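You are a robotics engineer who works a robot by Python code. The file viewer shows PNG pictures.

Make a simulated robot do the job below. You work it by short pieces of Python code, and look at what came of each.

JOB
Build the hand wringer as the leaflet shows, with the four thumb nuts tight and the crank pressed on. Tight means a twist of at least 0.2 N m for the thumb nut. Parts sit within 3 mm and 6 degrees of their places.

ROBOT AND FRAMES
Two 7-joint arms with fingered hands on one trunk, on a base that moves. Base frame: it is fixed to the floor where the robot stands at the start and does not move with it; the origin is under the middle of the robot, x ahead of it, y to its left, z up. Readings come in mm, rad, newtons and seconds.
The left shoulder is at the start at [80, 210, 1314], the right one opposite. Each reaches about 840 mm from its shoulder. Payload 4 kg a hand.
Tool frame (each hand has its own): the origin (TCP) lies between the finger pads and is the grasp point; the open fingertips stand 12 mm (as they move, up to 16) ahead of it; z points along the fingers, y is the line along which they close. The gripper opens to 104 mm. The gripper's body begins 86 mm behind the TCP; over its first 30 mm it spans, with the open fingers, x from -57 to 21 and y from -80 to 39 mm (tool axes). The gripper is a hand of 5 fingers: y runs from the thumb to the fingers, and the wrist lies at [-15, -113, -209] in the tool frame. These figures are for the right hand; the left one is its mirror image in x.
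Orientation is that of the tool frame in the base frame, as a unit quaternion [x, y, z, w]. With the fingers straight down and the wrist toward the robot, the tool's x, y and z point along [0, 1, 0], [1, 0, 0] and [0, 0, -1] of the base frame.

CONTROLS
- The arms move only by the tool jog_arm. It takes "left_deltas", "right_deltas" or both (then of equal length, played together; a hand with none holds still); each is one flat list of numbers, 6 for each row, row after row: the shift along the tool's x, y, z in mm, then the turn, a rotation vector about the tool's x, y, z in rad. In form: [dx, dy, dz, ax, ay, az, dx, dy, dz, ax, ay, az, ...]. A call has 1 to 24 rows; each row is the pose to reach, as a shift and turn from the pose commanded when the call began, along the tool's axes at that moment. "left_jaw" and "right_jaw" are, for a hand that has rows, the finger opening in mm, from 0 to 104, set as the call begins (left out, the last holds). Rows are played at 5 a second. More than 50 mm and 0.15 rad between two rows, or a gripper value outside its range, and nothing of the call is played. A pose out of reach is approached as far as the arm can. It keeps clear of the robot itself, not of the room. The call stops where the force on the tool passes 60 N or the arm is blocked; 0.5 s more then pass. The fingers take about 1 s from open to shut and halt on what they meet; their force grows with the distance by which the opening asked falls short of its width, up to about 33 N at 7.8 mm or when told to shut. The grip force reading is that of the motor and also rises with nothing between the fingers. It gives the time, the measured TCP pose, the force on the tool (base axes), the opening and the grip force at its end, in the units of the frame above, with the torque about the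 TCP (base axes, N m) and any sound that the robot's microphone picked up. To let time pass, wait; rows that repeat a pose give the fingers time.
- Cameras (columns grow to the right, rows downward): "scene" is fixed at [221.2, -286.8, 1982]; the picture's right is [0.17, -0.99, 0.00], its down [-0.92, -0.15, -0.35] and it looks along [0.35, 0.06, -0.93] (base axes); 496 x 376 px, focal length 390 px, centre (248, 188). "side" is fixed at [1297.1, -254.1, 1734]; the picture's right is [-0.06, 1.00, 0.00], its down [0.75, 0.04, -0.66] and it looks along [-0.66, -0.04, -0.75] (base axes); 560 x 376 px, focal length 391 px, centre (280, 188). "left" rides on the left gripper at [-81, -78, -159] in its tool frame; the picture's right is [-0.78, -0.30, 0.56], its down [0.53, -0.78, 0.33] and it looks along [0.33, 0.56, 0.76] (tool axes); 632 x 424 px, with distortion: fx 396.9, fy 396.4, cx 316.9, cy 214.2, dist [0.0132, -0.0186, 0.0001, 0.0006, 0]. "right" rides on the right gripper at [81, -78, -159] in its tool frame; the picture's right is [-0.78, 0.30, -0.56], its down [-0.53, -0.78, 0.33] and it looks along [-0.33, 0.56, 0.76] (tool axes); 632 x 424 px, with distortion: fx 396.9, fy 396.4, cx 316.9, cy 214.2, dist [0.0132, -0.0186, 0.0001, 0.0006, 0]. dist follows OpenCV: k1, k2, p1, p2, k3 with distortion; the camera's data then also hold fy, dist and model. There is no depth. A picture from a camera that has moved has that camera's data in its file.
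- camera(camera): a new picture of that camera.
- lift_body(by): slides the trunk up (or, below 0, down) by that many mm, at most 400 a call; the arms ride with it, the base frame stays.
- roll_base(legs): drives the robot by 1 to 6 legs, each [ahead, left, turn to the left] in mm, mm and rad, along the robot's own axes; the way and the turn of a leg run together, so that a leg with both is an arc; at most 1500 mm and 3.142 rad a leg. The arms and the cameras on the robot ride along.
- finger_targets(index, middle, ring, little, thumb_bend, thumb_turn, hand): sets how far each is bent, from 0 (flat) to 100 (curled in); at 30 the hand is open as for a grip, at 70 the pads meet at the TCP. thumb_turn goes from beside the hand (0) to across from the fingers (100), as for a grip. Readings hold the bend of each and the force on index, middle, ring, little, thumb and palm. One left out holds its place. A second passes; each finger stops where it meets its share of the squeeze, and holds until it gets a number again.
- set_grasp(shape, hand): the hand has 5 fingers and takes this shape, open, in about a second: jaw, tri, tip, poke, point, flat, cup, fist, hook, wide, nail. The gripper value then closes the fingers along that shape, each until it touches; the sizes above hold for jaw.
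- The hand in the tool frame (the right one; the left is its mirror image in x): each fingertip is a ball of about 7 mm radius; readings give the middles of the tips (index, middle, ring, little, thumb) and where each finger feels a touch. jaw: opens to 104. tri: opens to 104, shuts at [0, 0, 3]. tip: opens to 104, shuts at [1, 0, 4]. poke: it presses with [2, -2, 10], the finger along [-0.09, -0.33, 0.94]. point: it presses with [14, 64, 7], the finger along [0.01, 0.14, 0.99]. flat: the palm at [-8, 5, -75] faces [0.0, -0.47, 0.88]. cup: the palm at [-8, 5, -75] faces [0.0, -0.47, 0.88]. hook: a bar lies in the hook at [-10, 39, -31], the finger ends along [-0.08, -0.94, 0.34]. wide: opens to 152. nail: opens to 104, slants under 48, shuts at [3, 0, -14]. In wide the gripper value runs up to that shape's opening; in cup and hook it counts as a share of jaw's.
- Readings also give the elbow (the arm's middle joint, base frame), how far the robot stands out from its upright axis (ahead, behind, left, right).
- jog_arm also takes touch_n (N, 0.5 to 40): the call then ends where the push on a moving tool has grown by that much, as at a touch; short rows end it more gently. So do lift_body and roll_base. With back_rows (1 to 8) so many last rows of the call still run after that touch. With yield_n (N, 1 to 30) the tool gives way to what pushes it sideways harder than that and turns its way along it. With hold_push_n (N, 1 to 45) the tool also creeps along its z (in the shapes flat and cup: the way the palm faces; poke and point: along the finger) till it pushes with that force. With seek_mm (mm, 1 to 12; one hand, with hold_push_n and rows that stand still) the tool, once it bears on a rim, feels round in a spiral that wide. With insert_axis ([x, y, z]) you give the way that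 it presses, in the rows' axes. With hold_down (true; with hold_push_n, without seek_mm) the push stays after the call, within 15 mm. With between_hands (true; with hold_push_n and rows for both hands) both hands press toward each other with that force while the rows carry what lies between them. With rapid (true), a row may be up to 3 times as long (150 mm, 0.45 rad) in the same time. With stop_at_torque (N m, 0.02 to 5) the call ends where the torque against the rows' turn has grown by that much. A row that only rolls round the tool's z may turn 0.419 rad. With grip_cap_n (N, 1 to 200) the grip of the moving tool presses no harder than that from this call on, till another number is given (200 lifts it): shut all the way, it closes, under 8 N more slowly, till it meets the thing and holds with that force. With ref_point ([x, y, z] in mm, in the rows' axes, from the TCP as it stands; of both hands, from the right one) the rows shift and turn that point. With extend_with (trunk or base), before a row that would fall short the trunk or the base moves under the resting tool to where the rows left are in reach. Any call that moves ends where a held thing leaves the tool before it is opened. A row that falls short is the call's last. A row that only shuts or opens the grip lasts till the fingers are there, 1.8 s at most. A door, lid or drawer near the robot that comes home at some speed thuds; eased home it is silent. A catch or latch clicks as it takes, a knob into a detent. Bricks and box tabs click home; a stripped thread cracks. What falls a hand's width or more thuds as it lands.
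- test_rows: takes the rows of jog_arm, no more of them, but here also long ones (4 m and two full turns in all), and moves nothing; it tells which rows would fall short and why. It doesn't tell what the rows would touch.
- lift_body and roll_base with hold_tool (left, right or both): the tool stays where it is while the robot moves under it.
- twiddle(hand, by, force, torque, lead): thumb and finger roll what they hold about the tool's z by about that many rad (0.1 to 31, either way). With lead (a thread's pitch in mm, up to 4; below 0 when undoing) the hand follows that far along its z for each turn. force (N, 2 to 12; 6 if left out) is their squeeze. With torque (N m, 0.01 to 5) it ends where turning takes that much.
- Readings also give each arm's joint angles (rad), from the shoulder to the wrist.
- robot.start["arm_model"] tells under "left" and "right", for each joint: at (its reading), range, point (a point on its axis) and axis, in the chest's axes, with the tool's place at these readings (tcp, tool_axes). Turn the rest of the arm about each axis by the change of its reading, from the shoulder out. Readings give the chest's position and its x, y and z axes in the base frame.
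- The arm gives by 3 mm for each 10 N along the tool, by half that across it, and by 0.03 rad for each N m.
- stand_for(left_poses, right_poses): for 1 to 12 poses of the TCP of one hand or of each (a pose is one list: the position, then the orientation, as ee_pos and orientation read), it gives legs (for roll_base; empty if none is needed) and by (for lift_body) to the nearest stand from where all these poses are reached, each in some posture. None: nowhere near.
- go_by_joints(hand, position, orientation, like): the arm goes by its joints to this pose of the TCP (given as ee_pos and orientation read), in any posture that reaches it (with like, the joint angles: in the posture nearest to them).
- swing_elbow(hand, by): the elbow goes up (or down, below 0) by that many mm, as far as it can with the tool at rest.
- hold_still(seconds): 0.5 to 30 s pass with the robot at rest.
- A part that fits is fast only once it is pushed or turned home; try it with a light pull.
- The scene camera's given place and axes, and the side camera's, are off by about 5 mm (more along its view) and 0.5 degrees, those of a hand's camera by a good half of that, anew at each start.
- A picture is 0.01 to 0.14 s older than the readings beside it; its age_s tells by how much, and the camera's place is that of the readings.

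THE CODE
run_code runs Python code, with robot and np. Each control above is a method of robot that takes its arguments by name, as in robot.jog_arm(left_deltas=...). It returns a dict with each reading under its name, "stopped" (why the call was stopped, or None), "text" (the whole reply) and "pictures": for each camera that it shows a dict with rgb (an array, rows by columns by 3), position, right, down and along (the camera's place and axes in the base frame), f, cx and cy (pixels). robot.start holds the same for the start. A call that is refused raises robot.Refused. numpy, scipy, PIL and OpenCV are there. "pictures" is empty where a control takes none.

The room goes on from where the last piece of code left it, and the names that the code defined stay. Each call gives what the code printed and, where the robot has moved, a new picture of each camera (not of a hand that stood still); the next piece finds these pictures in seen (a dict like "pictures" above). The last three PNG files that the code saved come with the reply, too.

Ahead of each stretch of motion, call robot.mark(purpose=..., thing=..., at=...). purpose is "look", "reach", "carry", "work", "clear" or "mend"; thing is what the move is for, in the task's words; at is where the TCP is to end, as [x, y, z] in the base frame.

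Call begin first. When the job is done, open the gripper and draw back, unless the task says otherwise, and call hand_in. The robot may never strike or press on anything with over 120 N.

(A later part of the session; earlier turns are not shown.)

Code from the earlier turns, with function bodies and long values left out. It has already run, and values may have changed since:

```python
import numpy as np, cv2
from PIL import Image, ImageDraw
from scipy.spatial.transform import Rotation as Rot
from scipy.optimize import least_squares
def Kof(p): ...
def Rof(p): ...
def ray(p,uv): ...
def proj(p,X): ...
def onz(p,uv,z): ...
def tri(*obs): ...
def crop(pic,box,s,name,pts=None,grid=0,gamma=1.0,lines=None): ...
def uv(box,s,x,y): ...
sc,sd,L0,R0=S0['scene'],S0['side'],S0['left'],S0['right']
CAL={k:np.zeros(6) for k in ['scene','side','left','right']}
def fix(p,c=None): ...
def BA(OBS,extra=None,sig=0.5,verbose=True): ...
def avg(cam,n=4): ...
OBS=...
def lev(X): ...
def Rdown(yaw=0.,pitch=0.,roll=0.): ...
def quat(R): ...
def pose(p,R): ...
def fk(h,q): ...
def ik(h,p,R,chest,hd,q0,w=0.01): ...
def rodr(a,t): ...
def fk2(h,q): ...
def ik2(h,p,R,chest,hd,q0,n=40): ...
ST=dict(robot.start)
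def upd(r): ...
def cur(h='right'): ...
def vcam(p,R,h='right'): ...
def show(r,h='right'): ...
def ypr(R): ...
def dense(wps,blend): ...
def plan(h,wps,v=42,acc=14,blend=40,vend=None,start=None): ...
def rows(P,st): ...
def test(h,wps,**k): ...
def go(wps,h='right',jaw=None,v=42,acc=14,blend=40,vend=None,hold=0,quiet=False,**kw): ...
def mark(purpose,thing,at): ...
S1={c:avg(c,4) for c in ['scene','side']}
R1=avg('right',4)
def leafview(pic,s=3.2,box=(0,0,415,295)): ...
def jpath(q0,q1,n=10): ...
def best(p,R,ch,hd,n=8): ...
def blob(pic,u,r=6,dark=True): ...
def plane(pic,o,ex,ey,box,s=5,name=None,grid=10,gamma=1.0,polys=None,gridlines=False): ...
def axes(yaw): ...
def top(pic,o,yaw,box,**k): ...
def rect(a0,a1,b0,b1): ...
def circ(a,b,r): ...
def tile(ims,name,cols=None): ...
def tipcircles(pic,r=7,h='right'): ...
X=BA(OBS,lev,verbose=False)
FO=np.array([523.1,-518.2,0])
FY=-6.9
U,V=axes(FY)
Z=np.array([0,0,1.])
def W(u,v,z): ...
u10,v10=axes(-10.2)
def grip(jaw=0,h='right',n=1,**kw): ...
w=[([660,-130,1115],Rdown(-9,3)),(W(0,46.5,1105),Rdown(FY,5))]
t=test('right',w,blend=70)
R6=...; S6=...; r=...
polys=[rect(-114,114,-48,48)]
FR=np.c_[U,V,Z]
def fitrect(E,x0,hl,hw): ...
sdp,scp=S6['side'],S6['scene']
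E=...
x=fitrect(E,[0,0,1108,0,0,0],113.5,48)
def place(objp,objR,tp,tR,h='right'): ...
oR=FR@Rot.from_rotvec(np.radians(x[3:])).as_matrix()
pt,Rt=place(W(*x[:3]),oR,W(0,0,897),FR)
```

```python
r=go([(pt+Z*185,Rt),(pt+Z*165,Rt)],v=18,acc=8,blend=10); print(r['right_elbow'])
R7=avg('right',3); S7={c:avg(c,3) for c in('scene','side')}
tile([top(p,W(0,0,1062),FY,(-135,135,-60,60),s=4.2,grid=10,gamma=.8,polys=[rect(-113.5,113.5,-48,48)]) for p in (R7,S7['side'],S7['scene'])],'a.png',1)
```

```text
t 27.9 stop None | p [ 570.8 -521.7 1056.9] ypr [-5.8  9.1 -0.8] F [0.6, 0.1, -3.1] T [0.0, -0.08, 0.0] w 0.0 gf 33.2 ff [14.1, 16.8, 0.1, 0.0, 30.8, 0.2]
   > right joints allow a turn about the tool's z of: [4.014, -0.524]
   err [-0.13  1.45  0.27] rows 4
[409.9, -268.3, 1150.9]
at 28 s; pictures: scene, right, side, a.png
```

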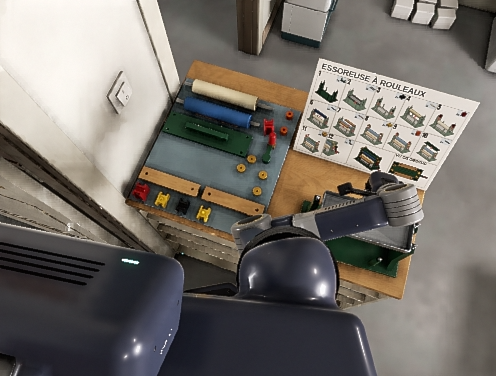

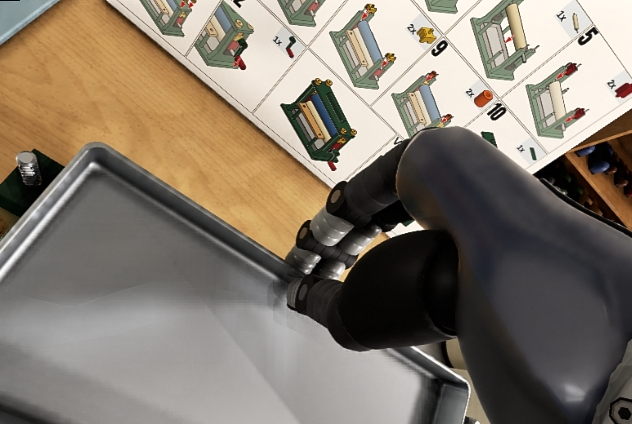

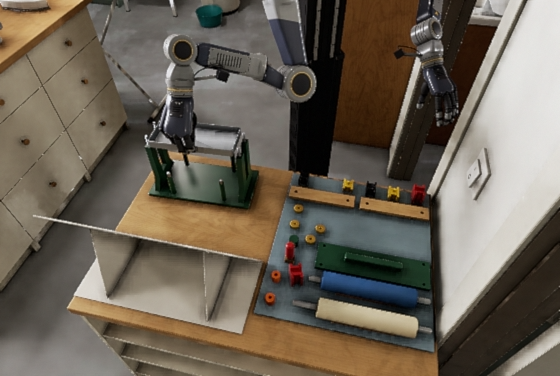

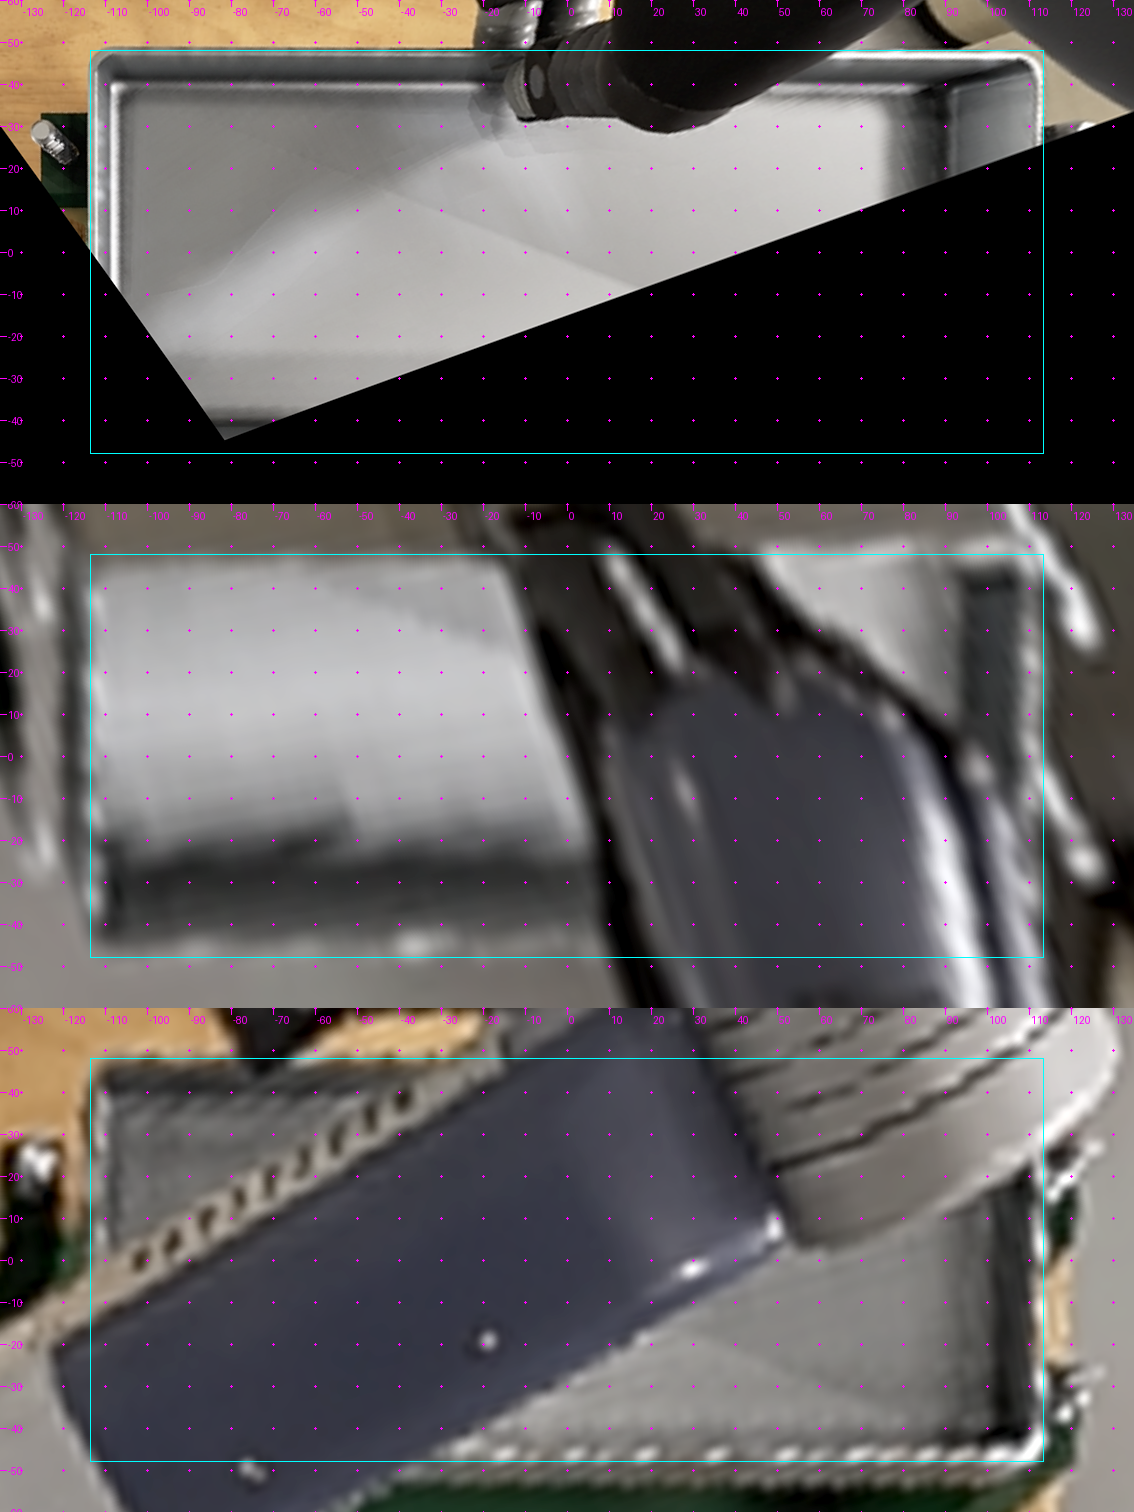

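```python
def armclear(h='right'):
    q=np.array(ST[h+'_joint angles']); a,b,P,A=fk2(h,q); C=np.array(ST['chest axes']).T; P=P@C.T+ST['chest position']
    seg=np.linspace(P[3],P[5],30); st=np.array([W(u,v,z) for u in(-125,125) for v in(-28,28) for z in (1030,1060)])
    return P[3].round(),P[5].round(),round(float(np.min(np.linalg.norm(seg[:,None]-st[None],axis=2))))
r=go([(pt+Z*55,Rt)],v=12,acc=6,touch_n=4); print(armclear())
R8=avg('right',3); S8={c:avg(c,3) for c in('scene','side')}
zr=cur()[0][2]+5.4
tile([top(p,W(0,0,zr),FY,(-135,135,-70,70),s=4.2,grid=10,gamma=.8,polys=[rect(-113.5,113.5,-48,48)]) for p in (R8,S8['side'])],'a.png',1)
```

```text
t 32.8 stop None | p [ 571.  -522.3  947. ] ypr [-5.4  9.5 -0.7] F [0.7, -0.5, -2.7] T [0.01, -0.11, -0.01] w 0.0 gf 33.5 ff [13.6, 17.5, 0.0, 0.0, 31.0, 0.1]
   > right joints allow a turn about the tool's z of: [3.665, -2.269]
   err [0.07 0.85 0.37] rows 11
(array([ 353., -262., 1137.]), array([ 488., -528., 1174.]), 129)
at 33 s; pictures: scene, right, side, a.png
```

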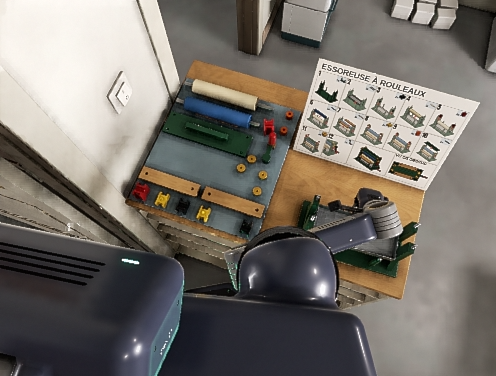

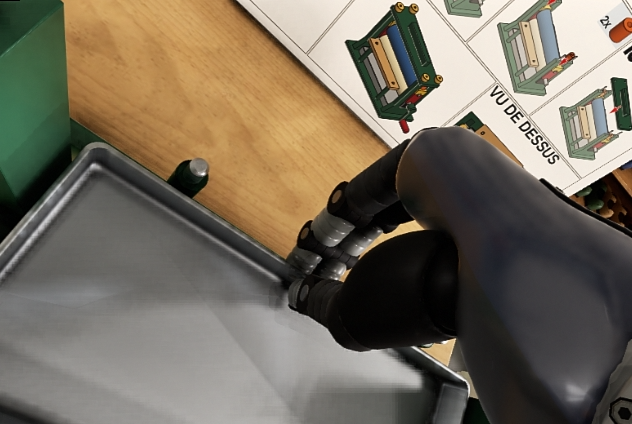

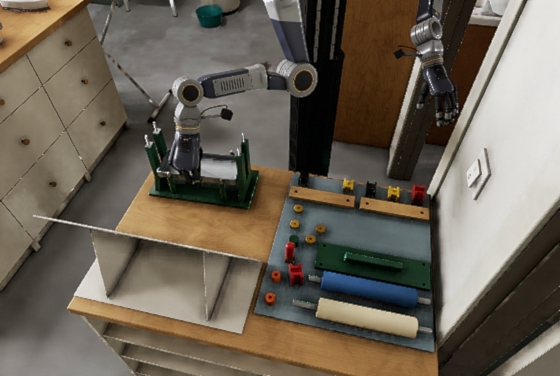

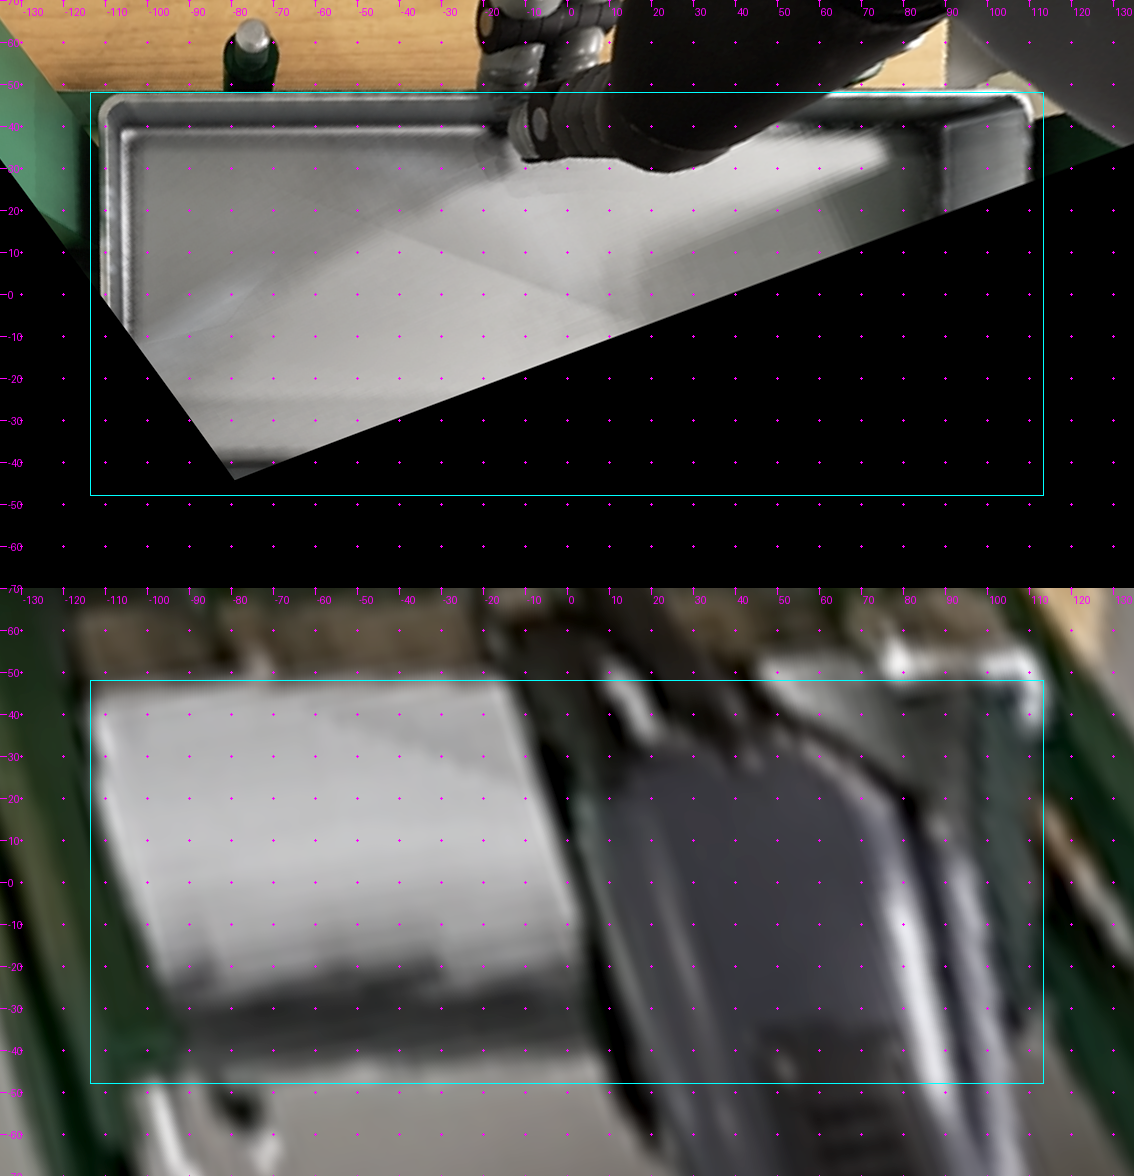

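```python
r=go([(pt-Z*4,Rt)],v=8,acc=5,vend=2,touch_n=4); print(armclear())
R9=avg('right',3); S9={c:avg(c,3) for c in('scene','side')}
tile([top(p,W(0,0,896.5),FY,(-135,135,-70,70),s=4.2,grid=10,gamma=.8,polys=[rect(-113.5,113.5,-48,48),circ(-75,57.7,6),circ(75,57.7,6)]) for p in (R9,S9['side'])],'a.png',1)
```

```text
t 35.8 stop stopped in row 10 (right hand): the force on the tool changed by as much as was asked; the commanded pose now lies on the row's line, as far along as the tool got | p [ 572.2 -524.5  894. ] ypr [-5.6  9.4 -0.8] F [0.8, -0.2, -1.3] T [-0.01, -0.08, -0.02] w 0.0 gf 33.0 ff [13.9, 17.4, 0.0, 0.0, 31.2, 0.0]
   > right joints allow a turn about the tool's z of: [1.047, -2.443]
   > stopped in row 10 (right hand): the force on the tool changed by as much as was asked; the commanded pose now lies on the row's line, as far along as the tool got
   err [ 1.27 -1.35  6.37] rows 10
(array([ 346., -264., 1135.]), array([ 489., -528., 1122.]), 108)
at 36 s; pictures: scene, right, side, a.png
```

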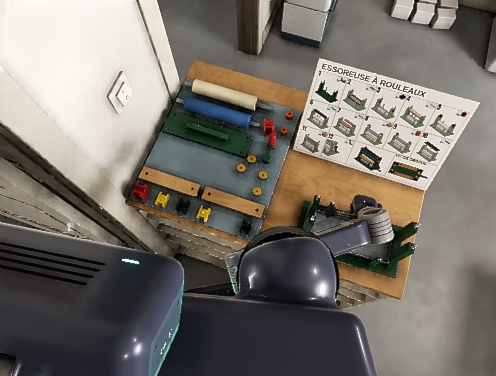

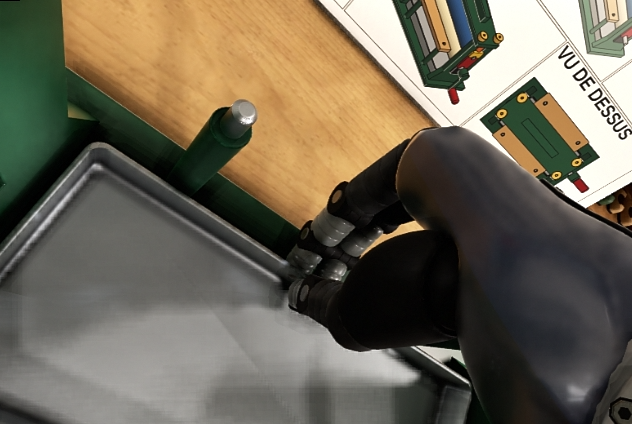

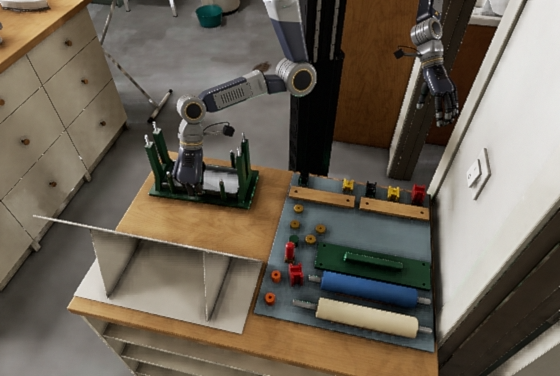

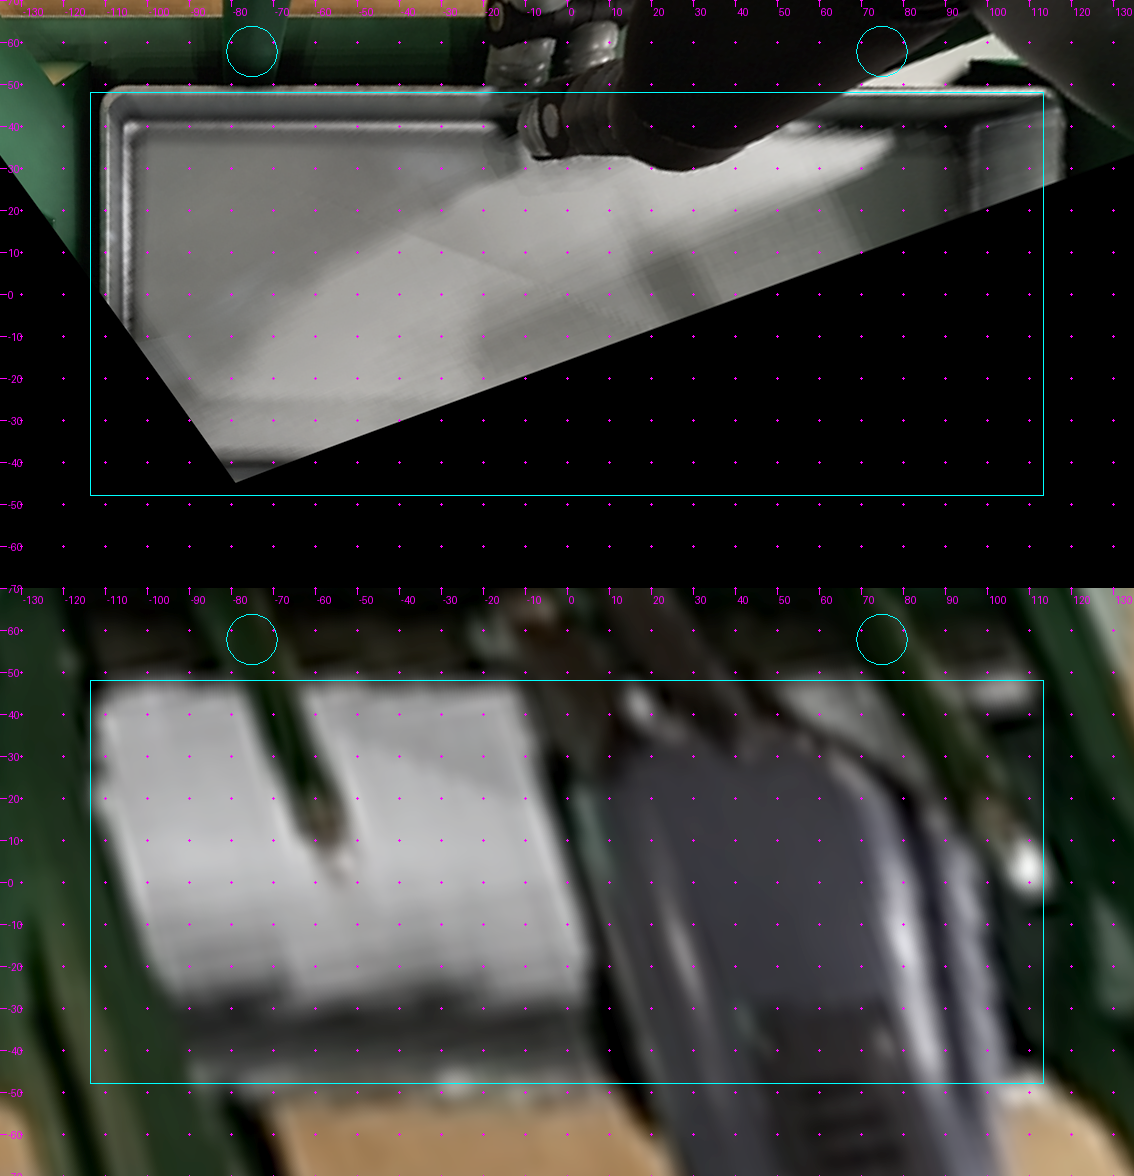

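```python
p,R=cur()
r=go([(p-2.8*U-0.6*V-0.8*Z,R)],v=2,acc=2,hold=1)
R9=avg('right',3)
tile([top(R9,W(0,0,897.5),FY,(-135,135,-50,70),s=5,grid=10,gamma=.7,polys=[rect(-113.5,113.5,-48,48),circ(-75,57.7,6),circ(75,57.7,6),[(-117,-50),(-117,60)]])],'a.png',1)
```

```text
t 36.7 stop None | p [ 570.8 -520.9  892.8] ypr [-5.7  9.5 -1. ] F [-0.4, -0.6, 0.9] T [0.0, -0.07, -0.01] w 0.0 gf 33.4 ff [13.7, 17.7, 0.1, 0.1, 31.6, 0.0]
   > right joints allow a turn about the tool's z of: [1.047, -2.443]
   err [-1.14  0.75 -0.4 ] rows 3
at 37 s; pictures: scene, side, a.png
```

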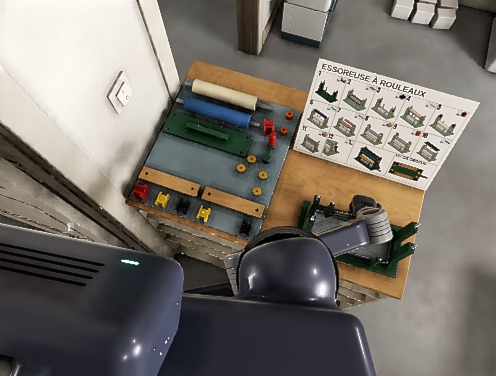

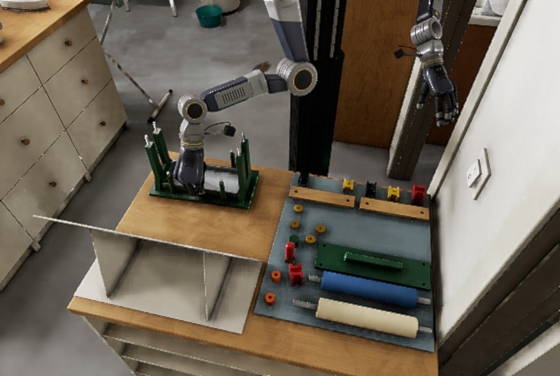

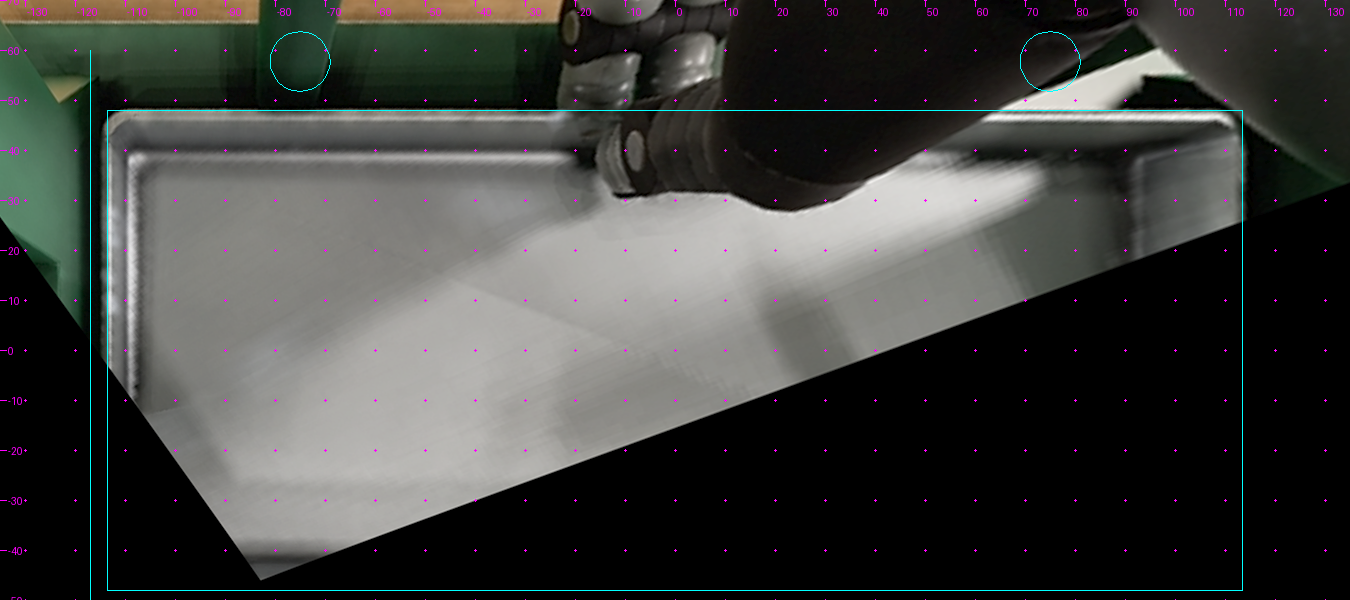

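```python
mark('clear','drip tray',W(0,40,1100))
r=grip(22)
p,R=cur()
r=go([(p+Z*50,R),(W(0,45,1105),Rdown(FY,3))],v=36,acc=12,blend=20)
R10=avg('right',3); S10={c:avg(c,3) for c in('scene','side')}
tile([top(p,W(0,0,897.5),FY,(-135,135,-70,70),s=4.2,grid=10,gamma=.8,polys=[rect(-113.5,113.5,-48,48)]) for p in (R10,S10['side'])],'a.png',1)
B1=np.array([532,-29,893.]); B2=np.array([500,-222.5,893.])
tile([top(p,B,-10,(-35,35,-35,45),s=5,grid=10,gamma=.5) for B in (B1,B2) for p in (S1['scene'],S1['side'],L0 if B is B1 else R0)],'b.png',3)
```

```text
t 38.2 stop None | p [ 569.3 -520.6  891.9] ypr [-5.7  9.8 -0.9] F [0.3, 0.0, 0.0] T [0.04, 0.01, -0.01] w 22.8 gf 0.0 ff [0.0, 0.1, 0.0, 0.0, 0.0, 0.1]
   > right joints allow a turn about the tool's z of: [1.047, -2.443]
   tips [[9.3, 17.6, 3.8], [-8.9, 18.0, 4.1]] [-0.2, -20.0, 2.7] [61.0, 62.0, 96.0, 97.0, 60.0, 100.0]
t 40.3 stop None | p [ 567.4 -522.4 1106.3] ypr [-7.2  2.6 -0.3] F [-1.1, -0.7, -0.3] T [0.02, 0.02, 0.01] w 22.4 gf 0.1 ff [0.0, 0.0, 0.0, 0.0, 0.0, 0.1]
   > right joints allow a turn about the tool's z of: [4.189, -0.349]
   err [-0.37  1.21  1.3 ] rows 8
at 40 s; pictures: scene, right, side, a.png, b.png
```

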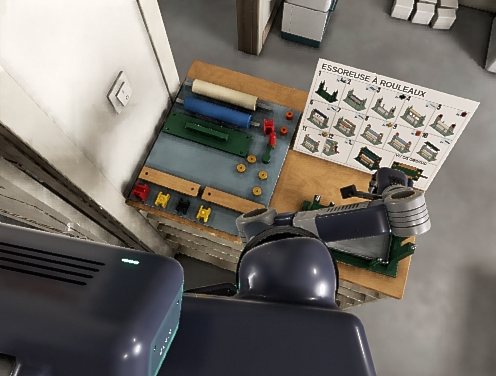

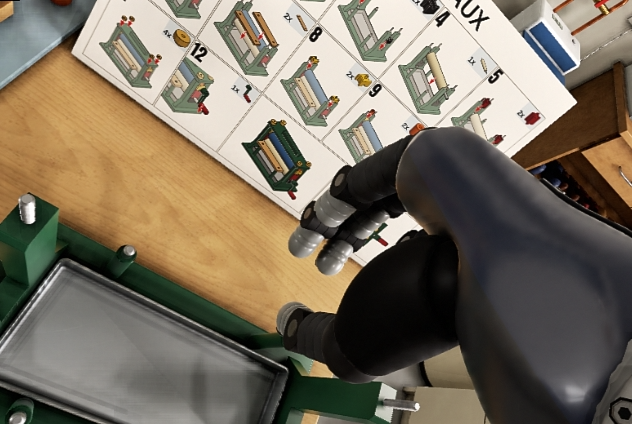

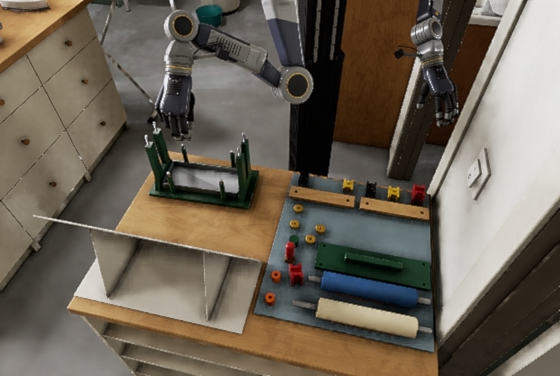

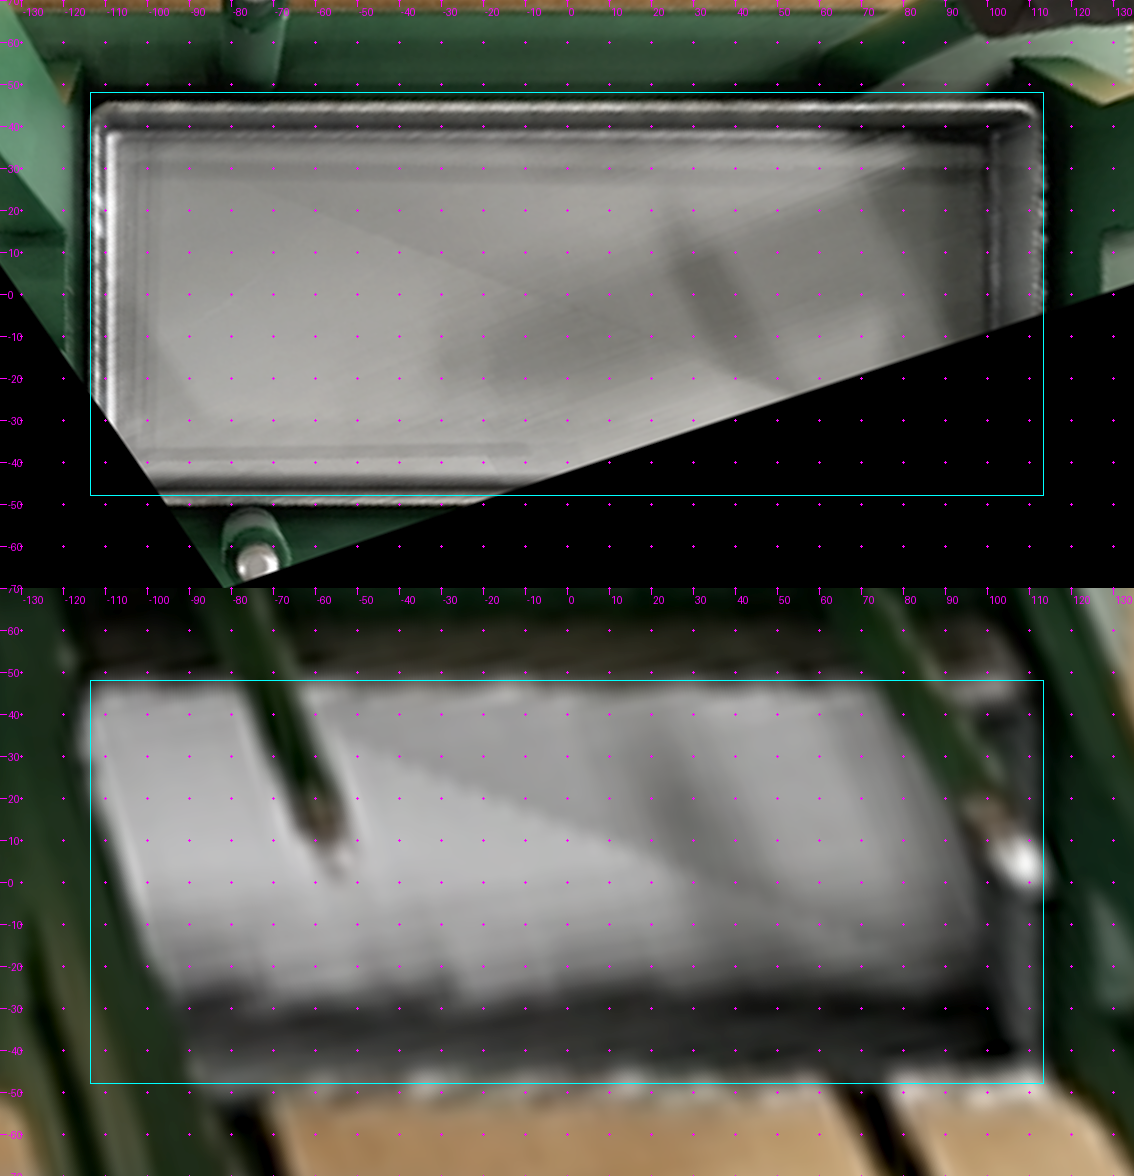

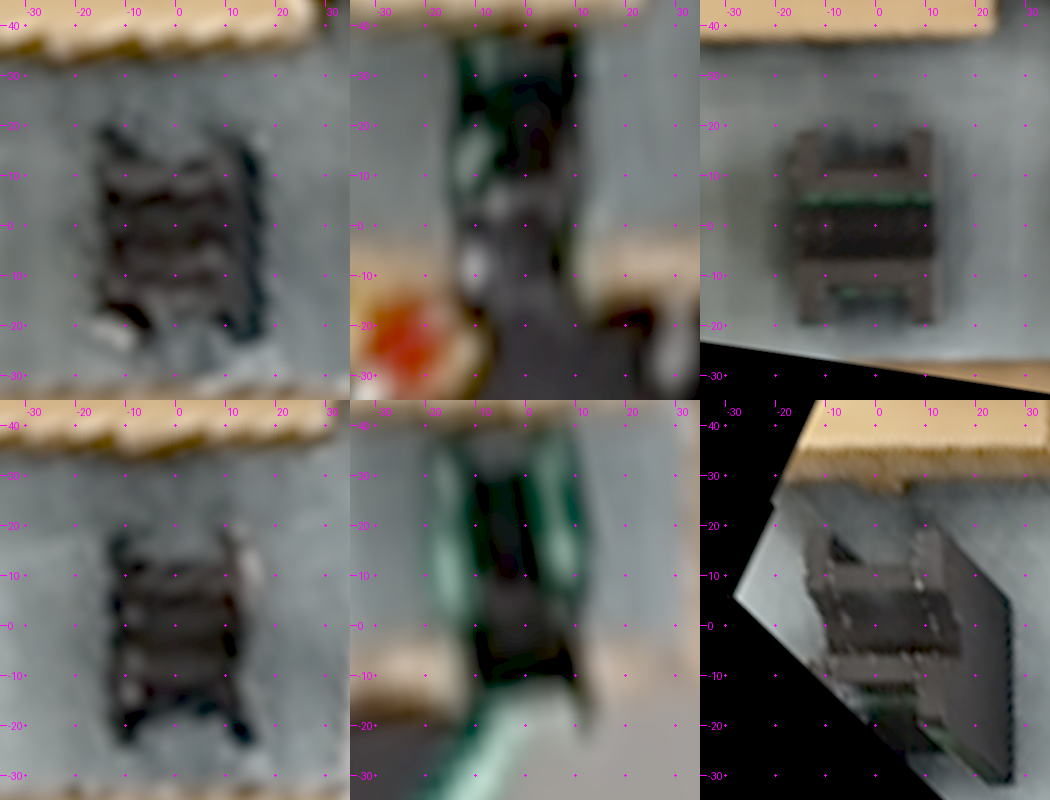

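```python
tile([top(R10,W(-75,0,958.7),FY,(-20,20,40,75),s=12,grid=5,gamma=.7,polys=[circ(0,57.7,3.5)]),top(R10,W(-75,0,958.7),FY,(-20,20,-75,-40),s=12,grid=5,gamma=.7,polys=[circ(0,-57.7,3.5)]),top(R10,W(-125,0,1060),FY,(-20,20,10,45),s=12,grid=5,gamma=.7,polys=[circ(0,28,3)]),
top(R10,W(-75,0,897.5),FY,(-20,20,35,70),s=12,grid=5,gamma=.6,polys=[circ(0,57.7,6)]),top(R10,W(-75,0,897.5),FY,(-20,20,-70,-35),s=12,grid=5,gamma=.6,polys=[circ(0,-57.7,6)]),top(R10,W(125,0,1060),FY,(-20,20,10,45),s=12,grid=5,gamma=.7,polys=[circ(0,28,3)])],'a.png',3)
tile([top(p,W(-75,0,958.7),FY,(-20,20,40,75),s=12,grid=5,gamma=.7,polys=[circ(0,57.7,3.5)]) for p in (R8,R9,R1)],'b.png')
```

```text
at 40 s; pictures: a.png, b.png
```

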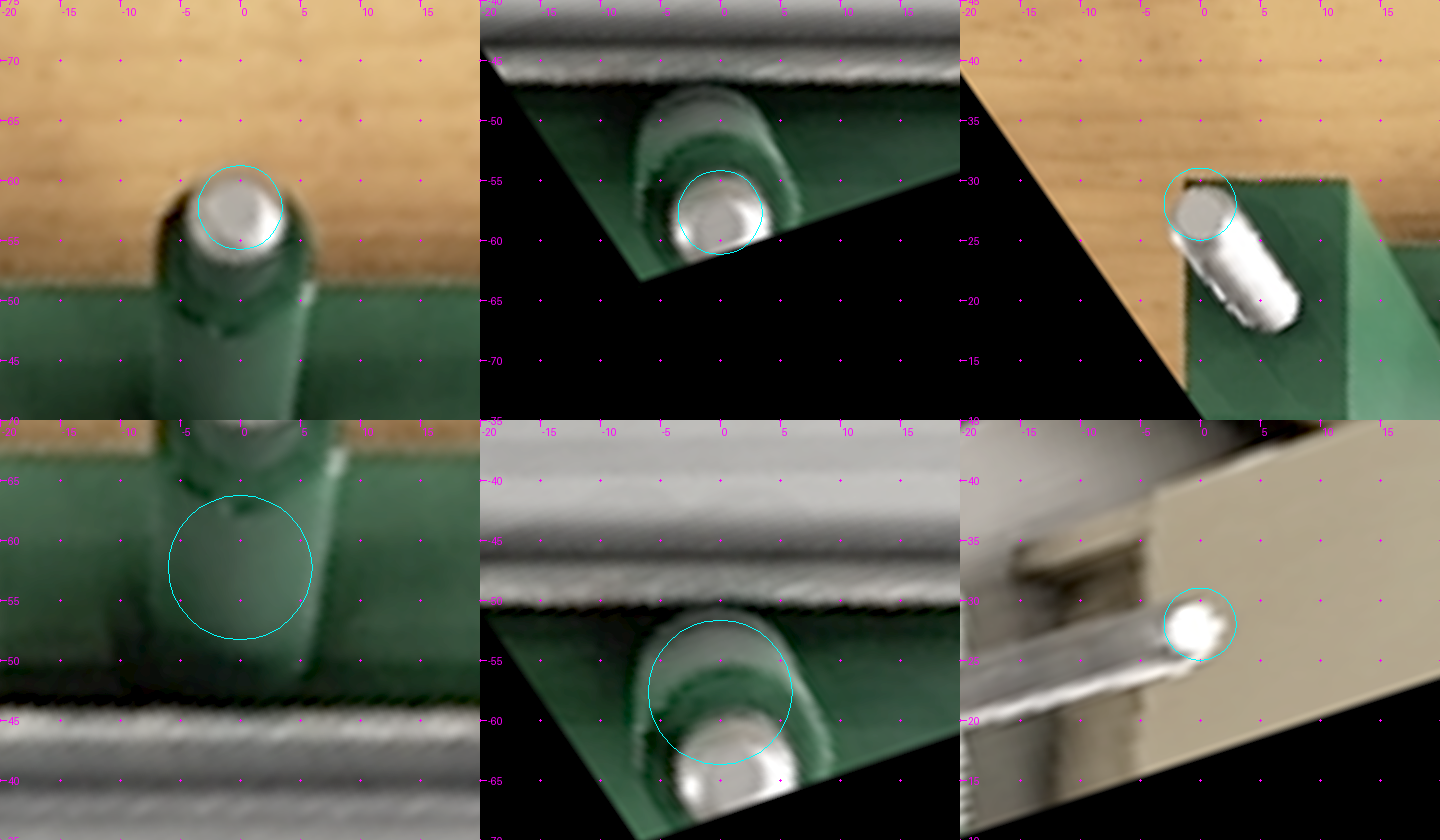

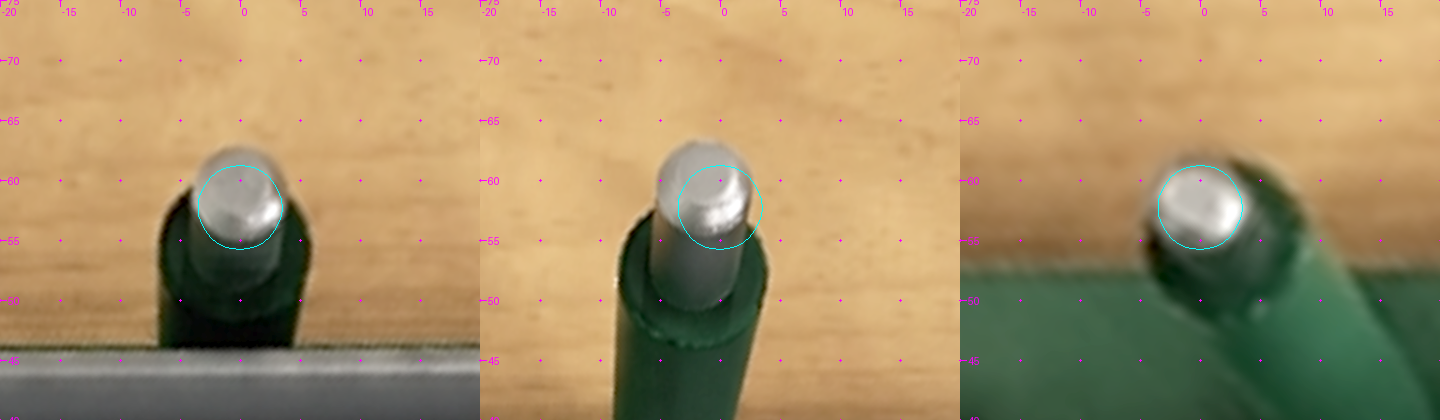

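```python
def addobs(n,pic,o,yaw,a,b):
    u,v=axes(yaw); OBS.setdefault(n,[]).append((pic,proj(fix(pic),np.array(o)+a*u+b*v)[0]))
addobs('pinLfar',R10,W(-75,0,958.7),FY,-0.3,57.5); addobs('pinLnear',R10,W(-75,0,958.7),FY,-0.1,-58.2); addobs('studLfar',R10,W(-125,0,1060),FY,0.2,27.3); addobs('studRfar',R10,W(125,0,1060),FY,-0.2,27.9)
addobs('pinLfar',R8,W(-75,0,958.7),FY,-0.1,59.4); addobs('studLfar',R6,W(-125,0,1060),FY,-0.6,28.4)
B1=np.array([532,-29,0.])-1.5*u10-0.3*v10
def blockpose(c,yaw,z,flip=False):
    R=Rdown(yaw+(-90 if flip else 90)); return np.array([c[0],c[1],z])+2.5*R[:,0],R
g,Rg=blockpose(B1,-10,888)
w=[([545,-300,1110],Rdown(30)),(g+Z*130,Rg),(g+Z*60,Rg)]
t=test('right',w,blend=60)
if 'every row' in t:
    mark('reach','black bearing block',g)
    upd(robot.set_grasp(shape='jaw',hand='right'))
    r=go(w,blend=60,jaw=46); print(r['right_fingertips'],r['right_joint angles'],r['right_elbow'])
    R11=avg('right',4)
    tile([top(R11,B1+Z*897,-10,(-40,40,-40,50),s=9,grid=10,gamma=.5,polys=[rect(-13.5,13.5,-19.5,19.5)])],'a.png')
    crop(fix(R11),(0,0,632,424),2,'b.png',pts=np.array(list(X.values())),gamma=.7)
```

```text
16 rows: every row is in reach
right fingertips at the last pose, as now bent (base frame): [[522.0, -8.0, 946.0], [540.0, -11.0, 946.0], [552.0, -39.0, 1006.0], [563.0, -42.0, 1012.0], [525.0, -46.0, 947.0]]
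t 45.4 stop None | p [529.1 -28.  949.9] ypr [79.9 -0.1 -0.1] F [0.6, -0.3, -0.1] T [-0.01, 0.0, -0.02] w 45.7 gf 0.1 ff [0.0, 0.0, 0.1, 0.0, 0.1, 0.0]
   > right joints allow a turn about the tool's z of: [1.396, -2.269]
   err [-0.41 -0.96  1.9 ] rows 16
[[5.9, 30.1, 4.2], [-11.3, 30.1, 3.7], [-26.3, 30.6, 0.2], [-41.2, 33.2, -12.3], [-0.6, -29.6, 2.7]] [-1.518, 0.613, 1.817, 1.585, 0.052, -1.309, -1.438] [225.3, -156.9, 1178.2]
at 45 s; pictures: scene, right, side, a.png, b.png
```

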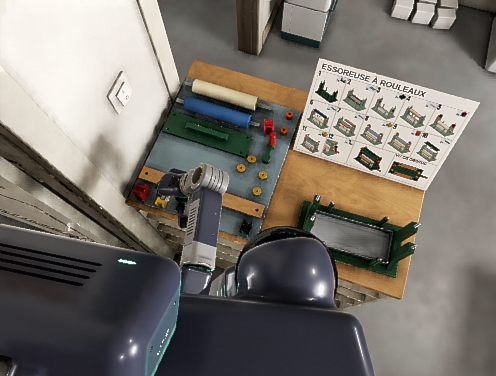

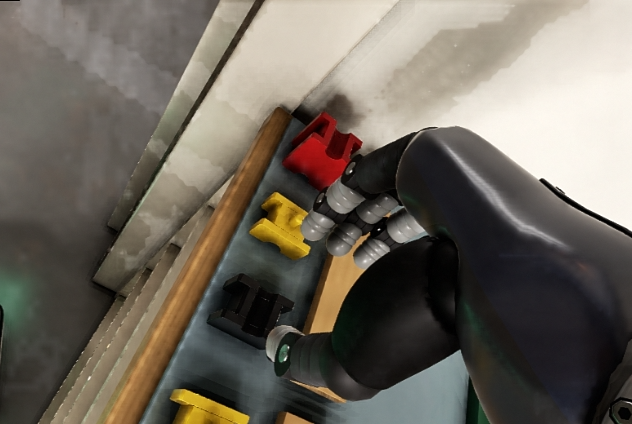

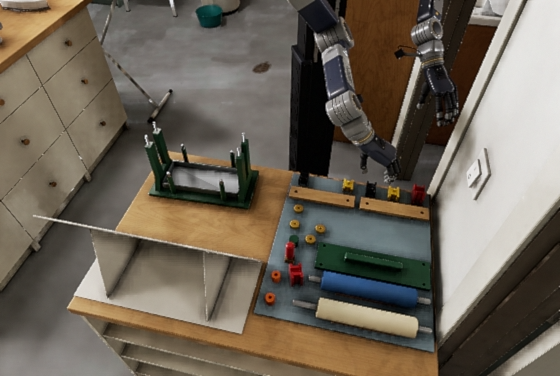

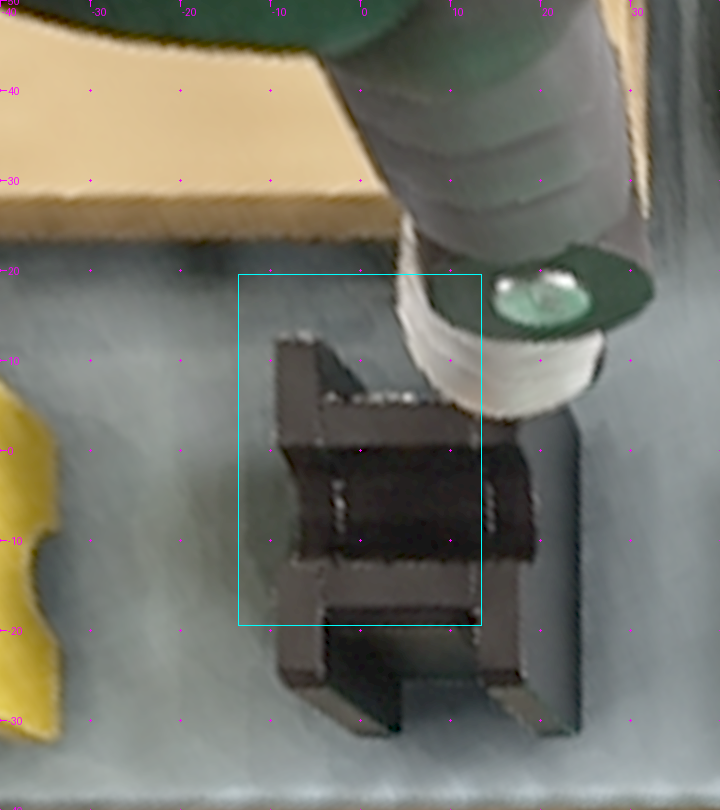

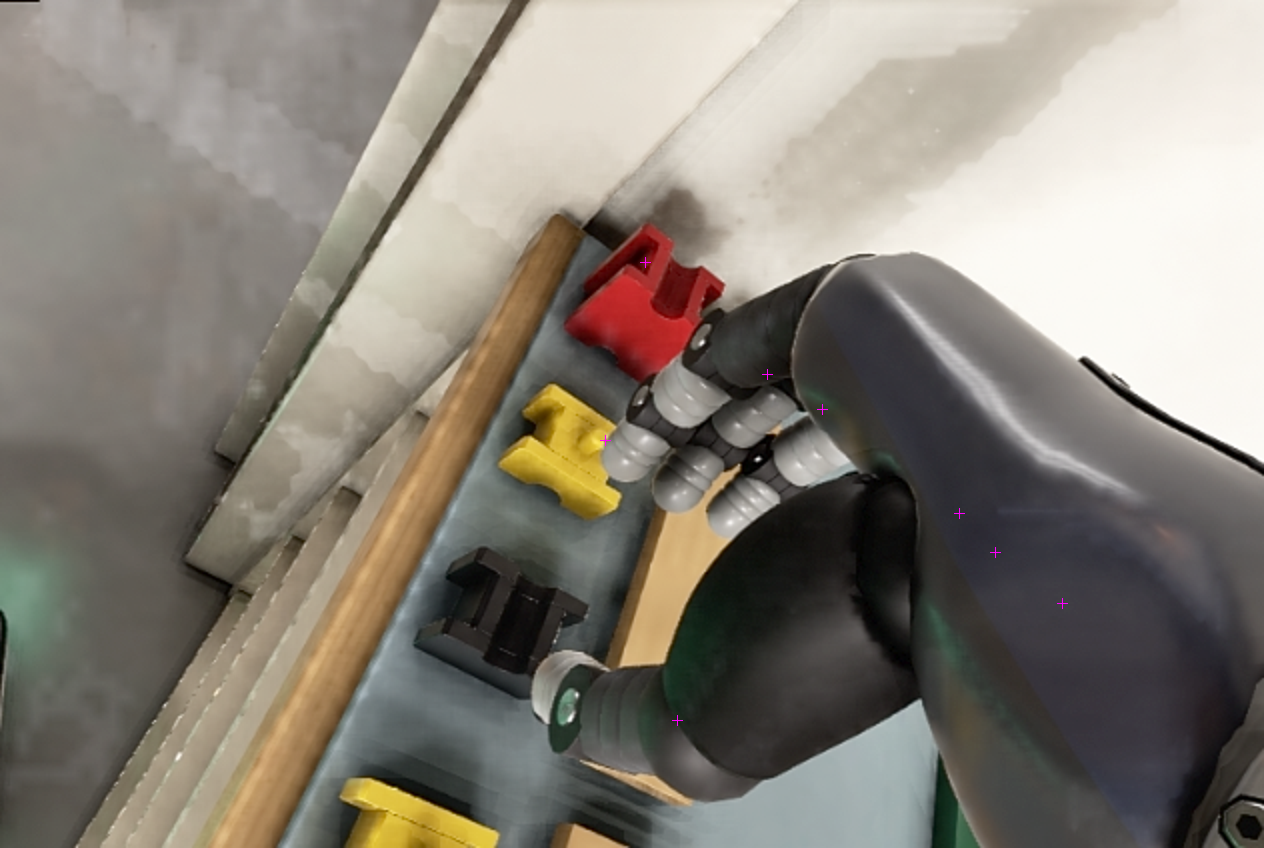

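```python
oL=np.array([532,-29,893.])
for n,(a,b),(c,d) in [('k1FL',(-9.4,12.2),(-15.2,19)),('k1NL',(-9.2,-26.0),(-15.2,-19.6)),('k1NR',(17.6,-26.0),(11.8,-19.6))]:
    addobs(n,R11,B1+Z*897,-10,a,b); addobs(n,L0,oL,-10,c,d)
def lev(X):
    r=[]
    for g in (['nut1','nut2','nut3','nut4'],['tp_farR','tp_nearR','tp_farL','tp_nearL'],['b1L','b1R','b2L','b2R'],['studLnear','studLfar','studRnear','studRfar'],['pinLnear','pinLfar','pinRnear','pinRfar'],['or1','or2'],['k1FL','k1NL','k1NR']):
        z=np.array([X[n][2] for n in g]); r+=list((z-z.mean())/0.4)
    return r
CAL0={k:v.copy() for k,v in CAL.items()}
X=BA(OBS,lev)
crop(fix(R11),(170,90,440,424),3.6,'b.png',pts=np.array(list(X.values())),gamma=.7,lines=tipcircles(R11))
```

```text
scene [-0.21 -0.5   4.43] [-0.46 -0.61 -0.16]
side [ 2.06 -0.35 -4.24] [0.01 0.24 0.  ]
left [-0.11  0.02 -2.61] [-0.25 -0.17 -0.11]
right [-3.26  2.85  3.29] [0.38 0.14 0.06]
studLnear [ 509.18 -390.41 1056.97] [0.6, 0.5, 0.1]
studLfar [ 565.38 -396.93 1056.87] [1.3, 0.8, 0.6, 1.9, 0.8]
studRnear [ 480.68 -639.71 1057.09] [0.2, 0.4]
studRfar [ 535.32 -645.94 1057.08] [0.2, 0.6, 0.1]
pinLnear [ 474.11 -436.83  957.46] [0.2, 0.2, 0.4, 0.2]
pinLfar [ 589.35 -450.51  957.4 ] [0.1, 0.4, 0.1, 0.5, 1.2, 0.4]
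pinRnear [ 456.98 -585.88  957.47] [0.7, 0.2, 0.3]
pinRfar [ 571.42 -599.48  957.48] [0.3, 0.1, 0.0, 0.1]
cornLfar [ 613.82 -376.81  873.71] [0.6, 0.5]
cornLnear [ 467.78 -361.72  871.96] [0.4, 0.1]
nut1 [ 716.9  -201.83  884.82] [0.1, 0.1, 0.3, 0.3, 0.1]
nut2 [ 681.67 -175.67  884.81] [0.3, 0.2, 0.1]
nut3 [ 670.1  -244.64  884.72] [0.2, 0.1, 0.1]
nut4 [ 615.89 -235.35  884.76] [0.1, 0.1]
or1 [ 830.41 -285.4   891.27] [0.6, 0.3, 0.1, 0.7]
or2 [ 888.62 -294.9   891.03] [0.5, 0.4, 0.6, 0.4]
tp_farR [ 789.15 -175.12  880.9 ] [0.6, 0.1, 0.0, 0.2]
tp_nearR [ 734.08 -165.9   880.89] [0.2, 0.2, 0.1, 0.2, 0.3]
tp_farL [830.72  70.97 880.97] [0.2, 0.1, 0.1, 0.1]
tp_nearL [775.35  80.34 881.  ] [0.1, 0.2, 0.4, 0.3]
b1L [614.27 104.56 886.62] [0.1, 0.1, 0.0]
b1R [589.24 -43.54 886.57] [0.1, 0.2, 0.1]
b2L [581.69 -97.28 886.59] [0.3, 0.1, 0.1]
b2R [ 556.77 -244.73  886.59] [0.1, 0.1]
y1 [541.97  38.08 890.95] [0.3, 0.8, 0.3]
y2 [520.16 -92.8  894.38] [0.2, 0.1, 0.1]
trayFR [ 697.15 -137.47  889.41] [0.3, 0.6, 0.1]
trayNR [ 606.65 -123.13  888.24] [0.1, 0.0]
trayFL [733.39  83.01 891.39] [0.2, 0.1]
trayNL [643.2   98.9  890.79] [0.5, 0.2]
k1FL [554.55 -14.97 877.07] [0.7, 0.7]
k1NL [514.42  -7.87 876.8 ] [0.3, 0.4]
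k1NR [509.53 -36.18 876.64] [0.5, 0.7]
at 45 s; pictures: b.png
```

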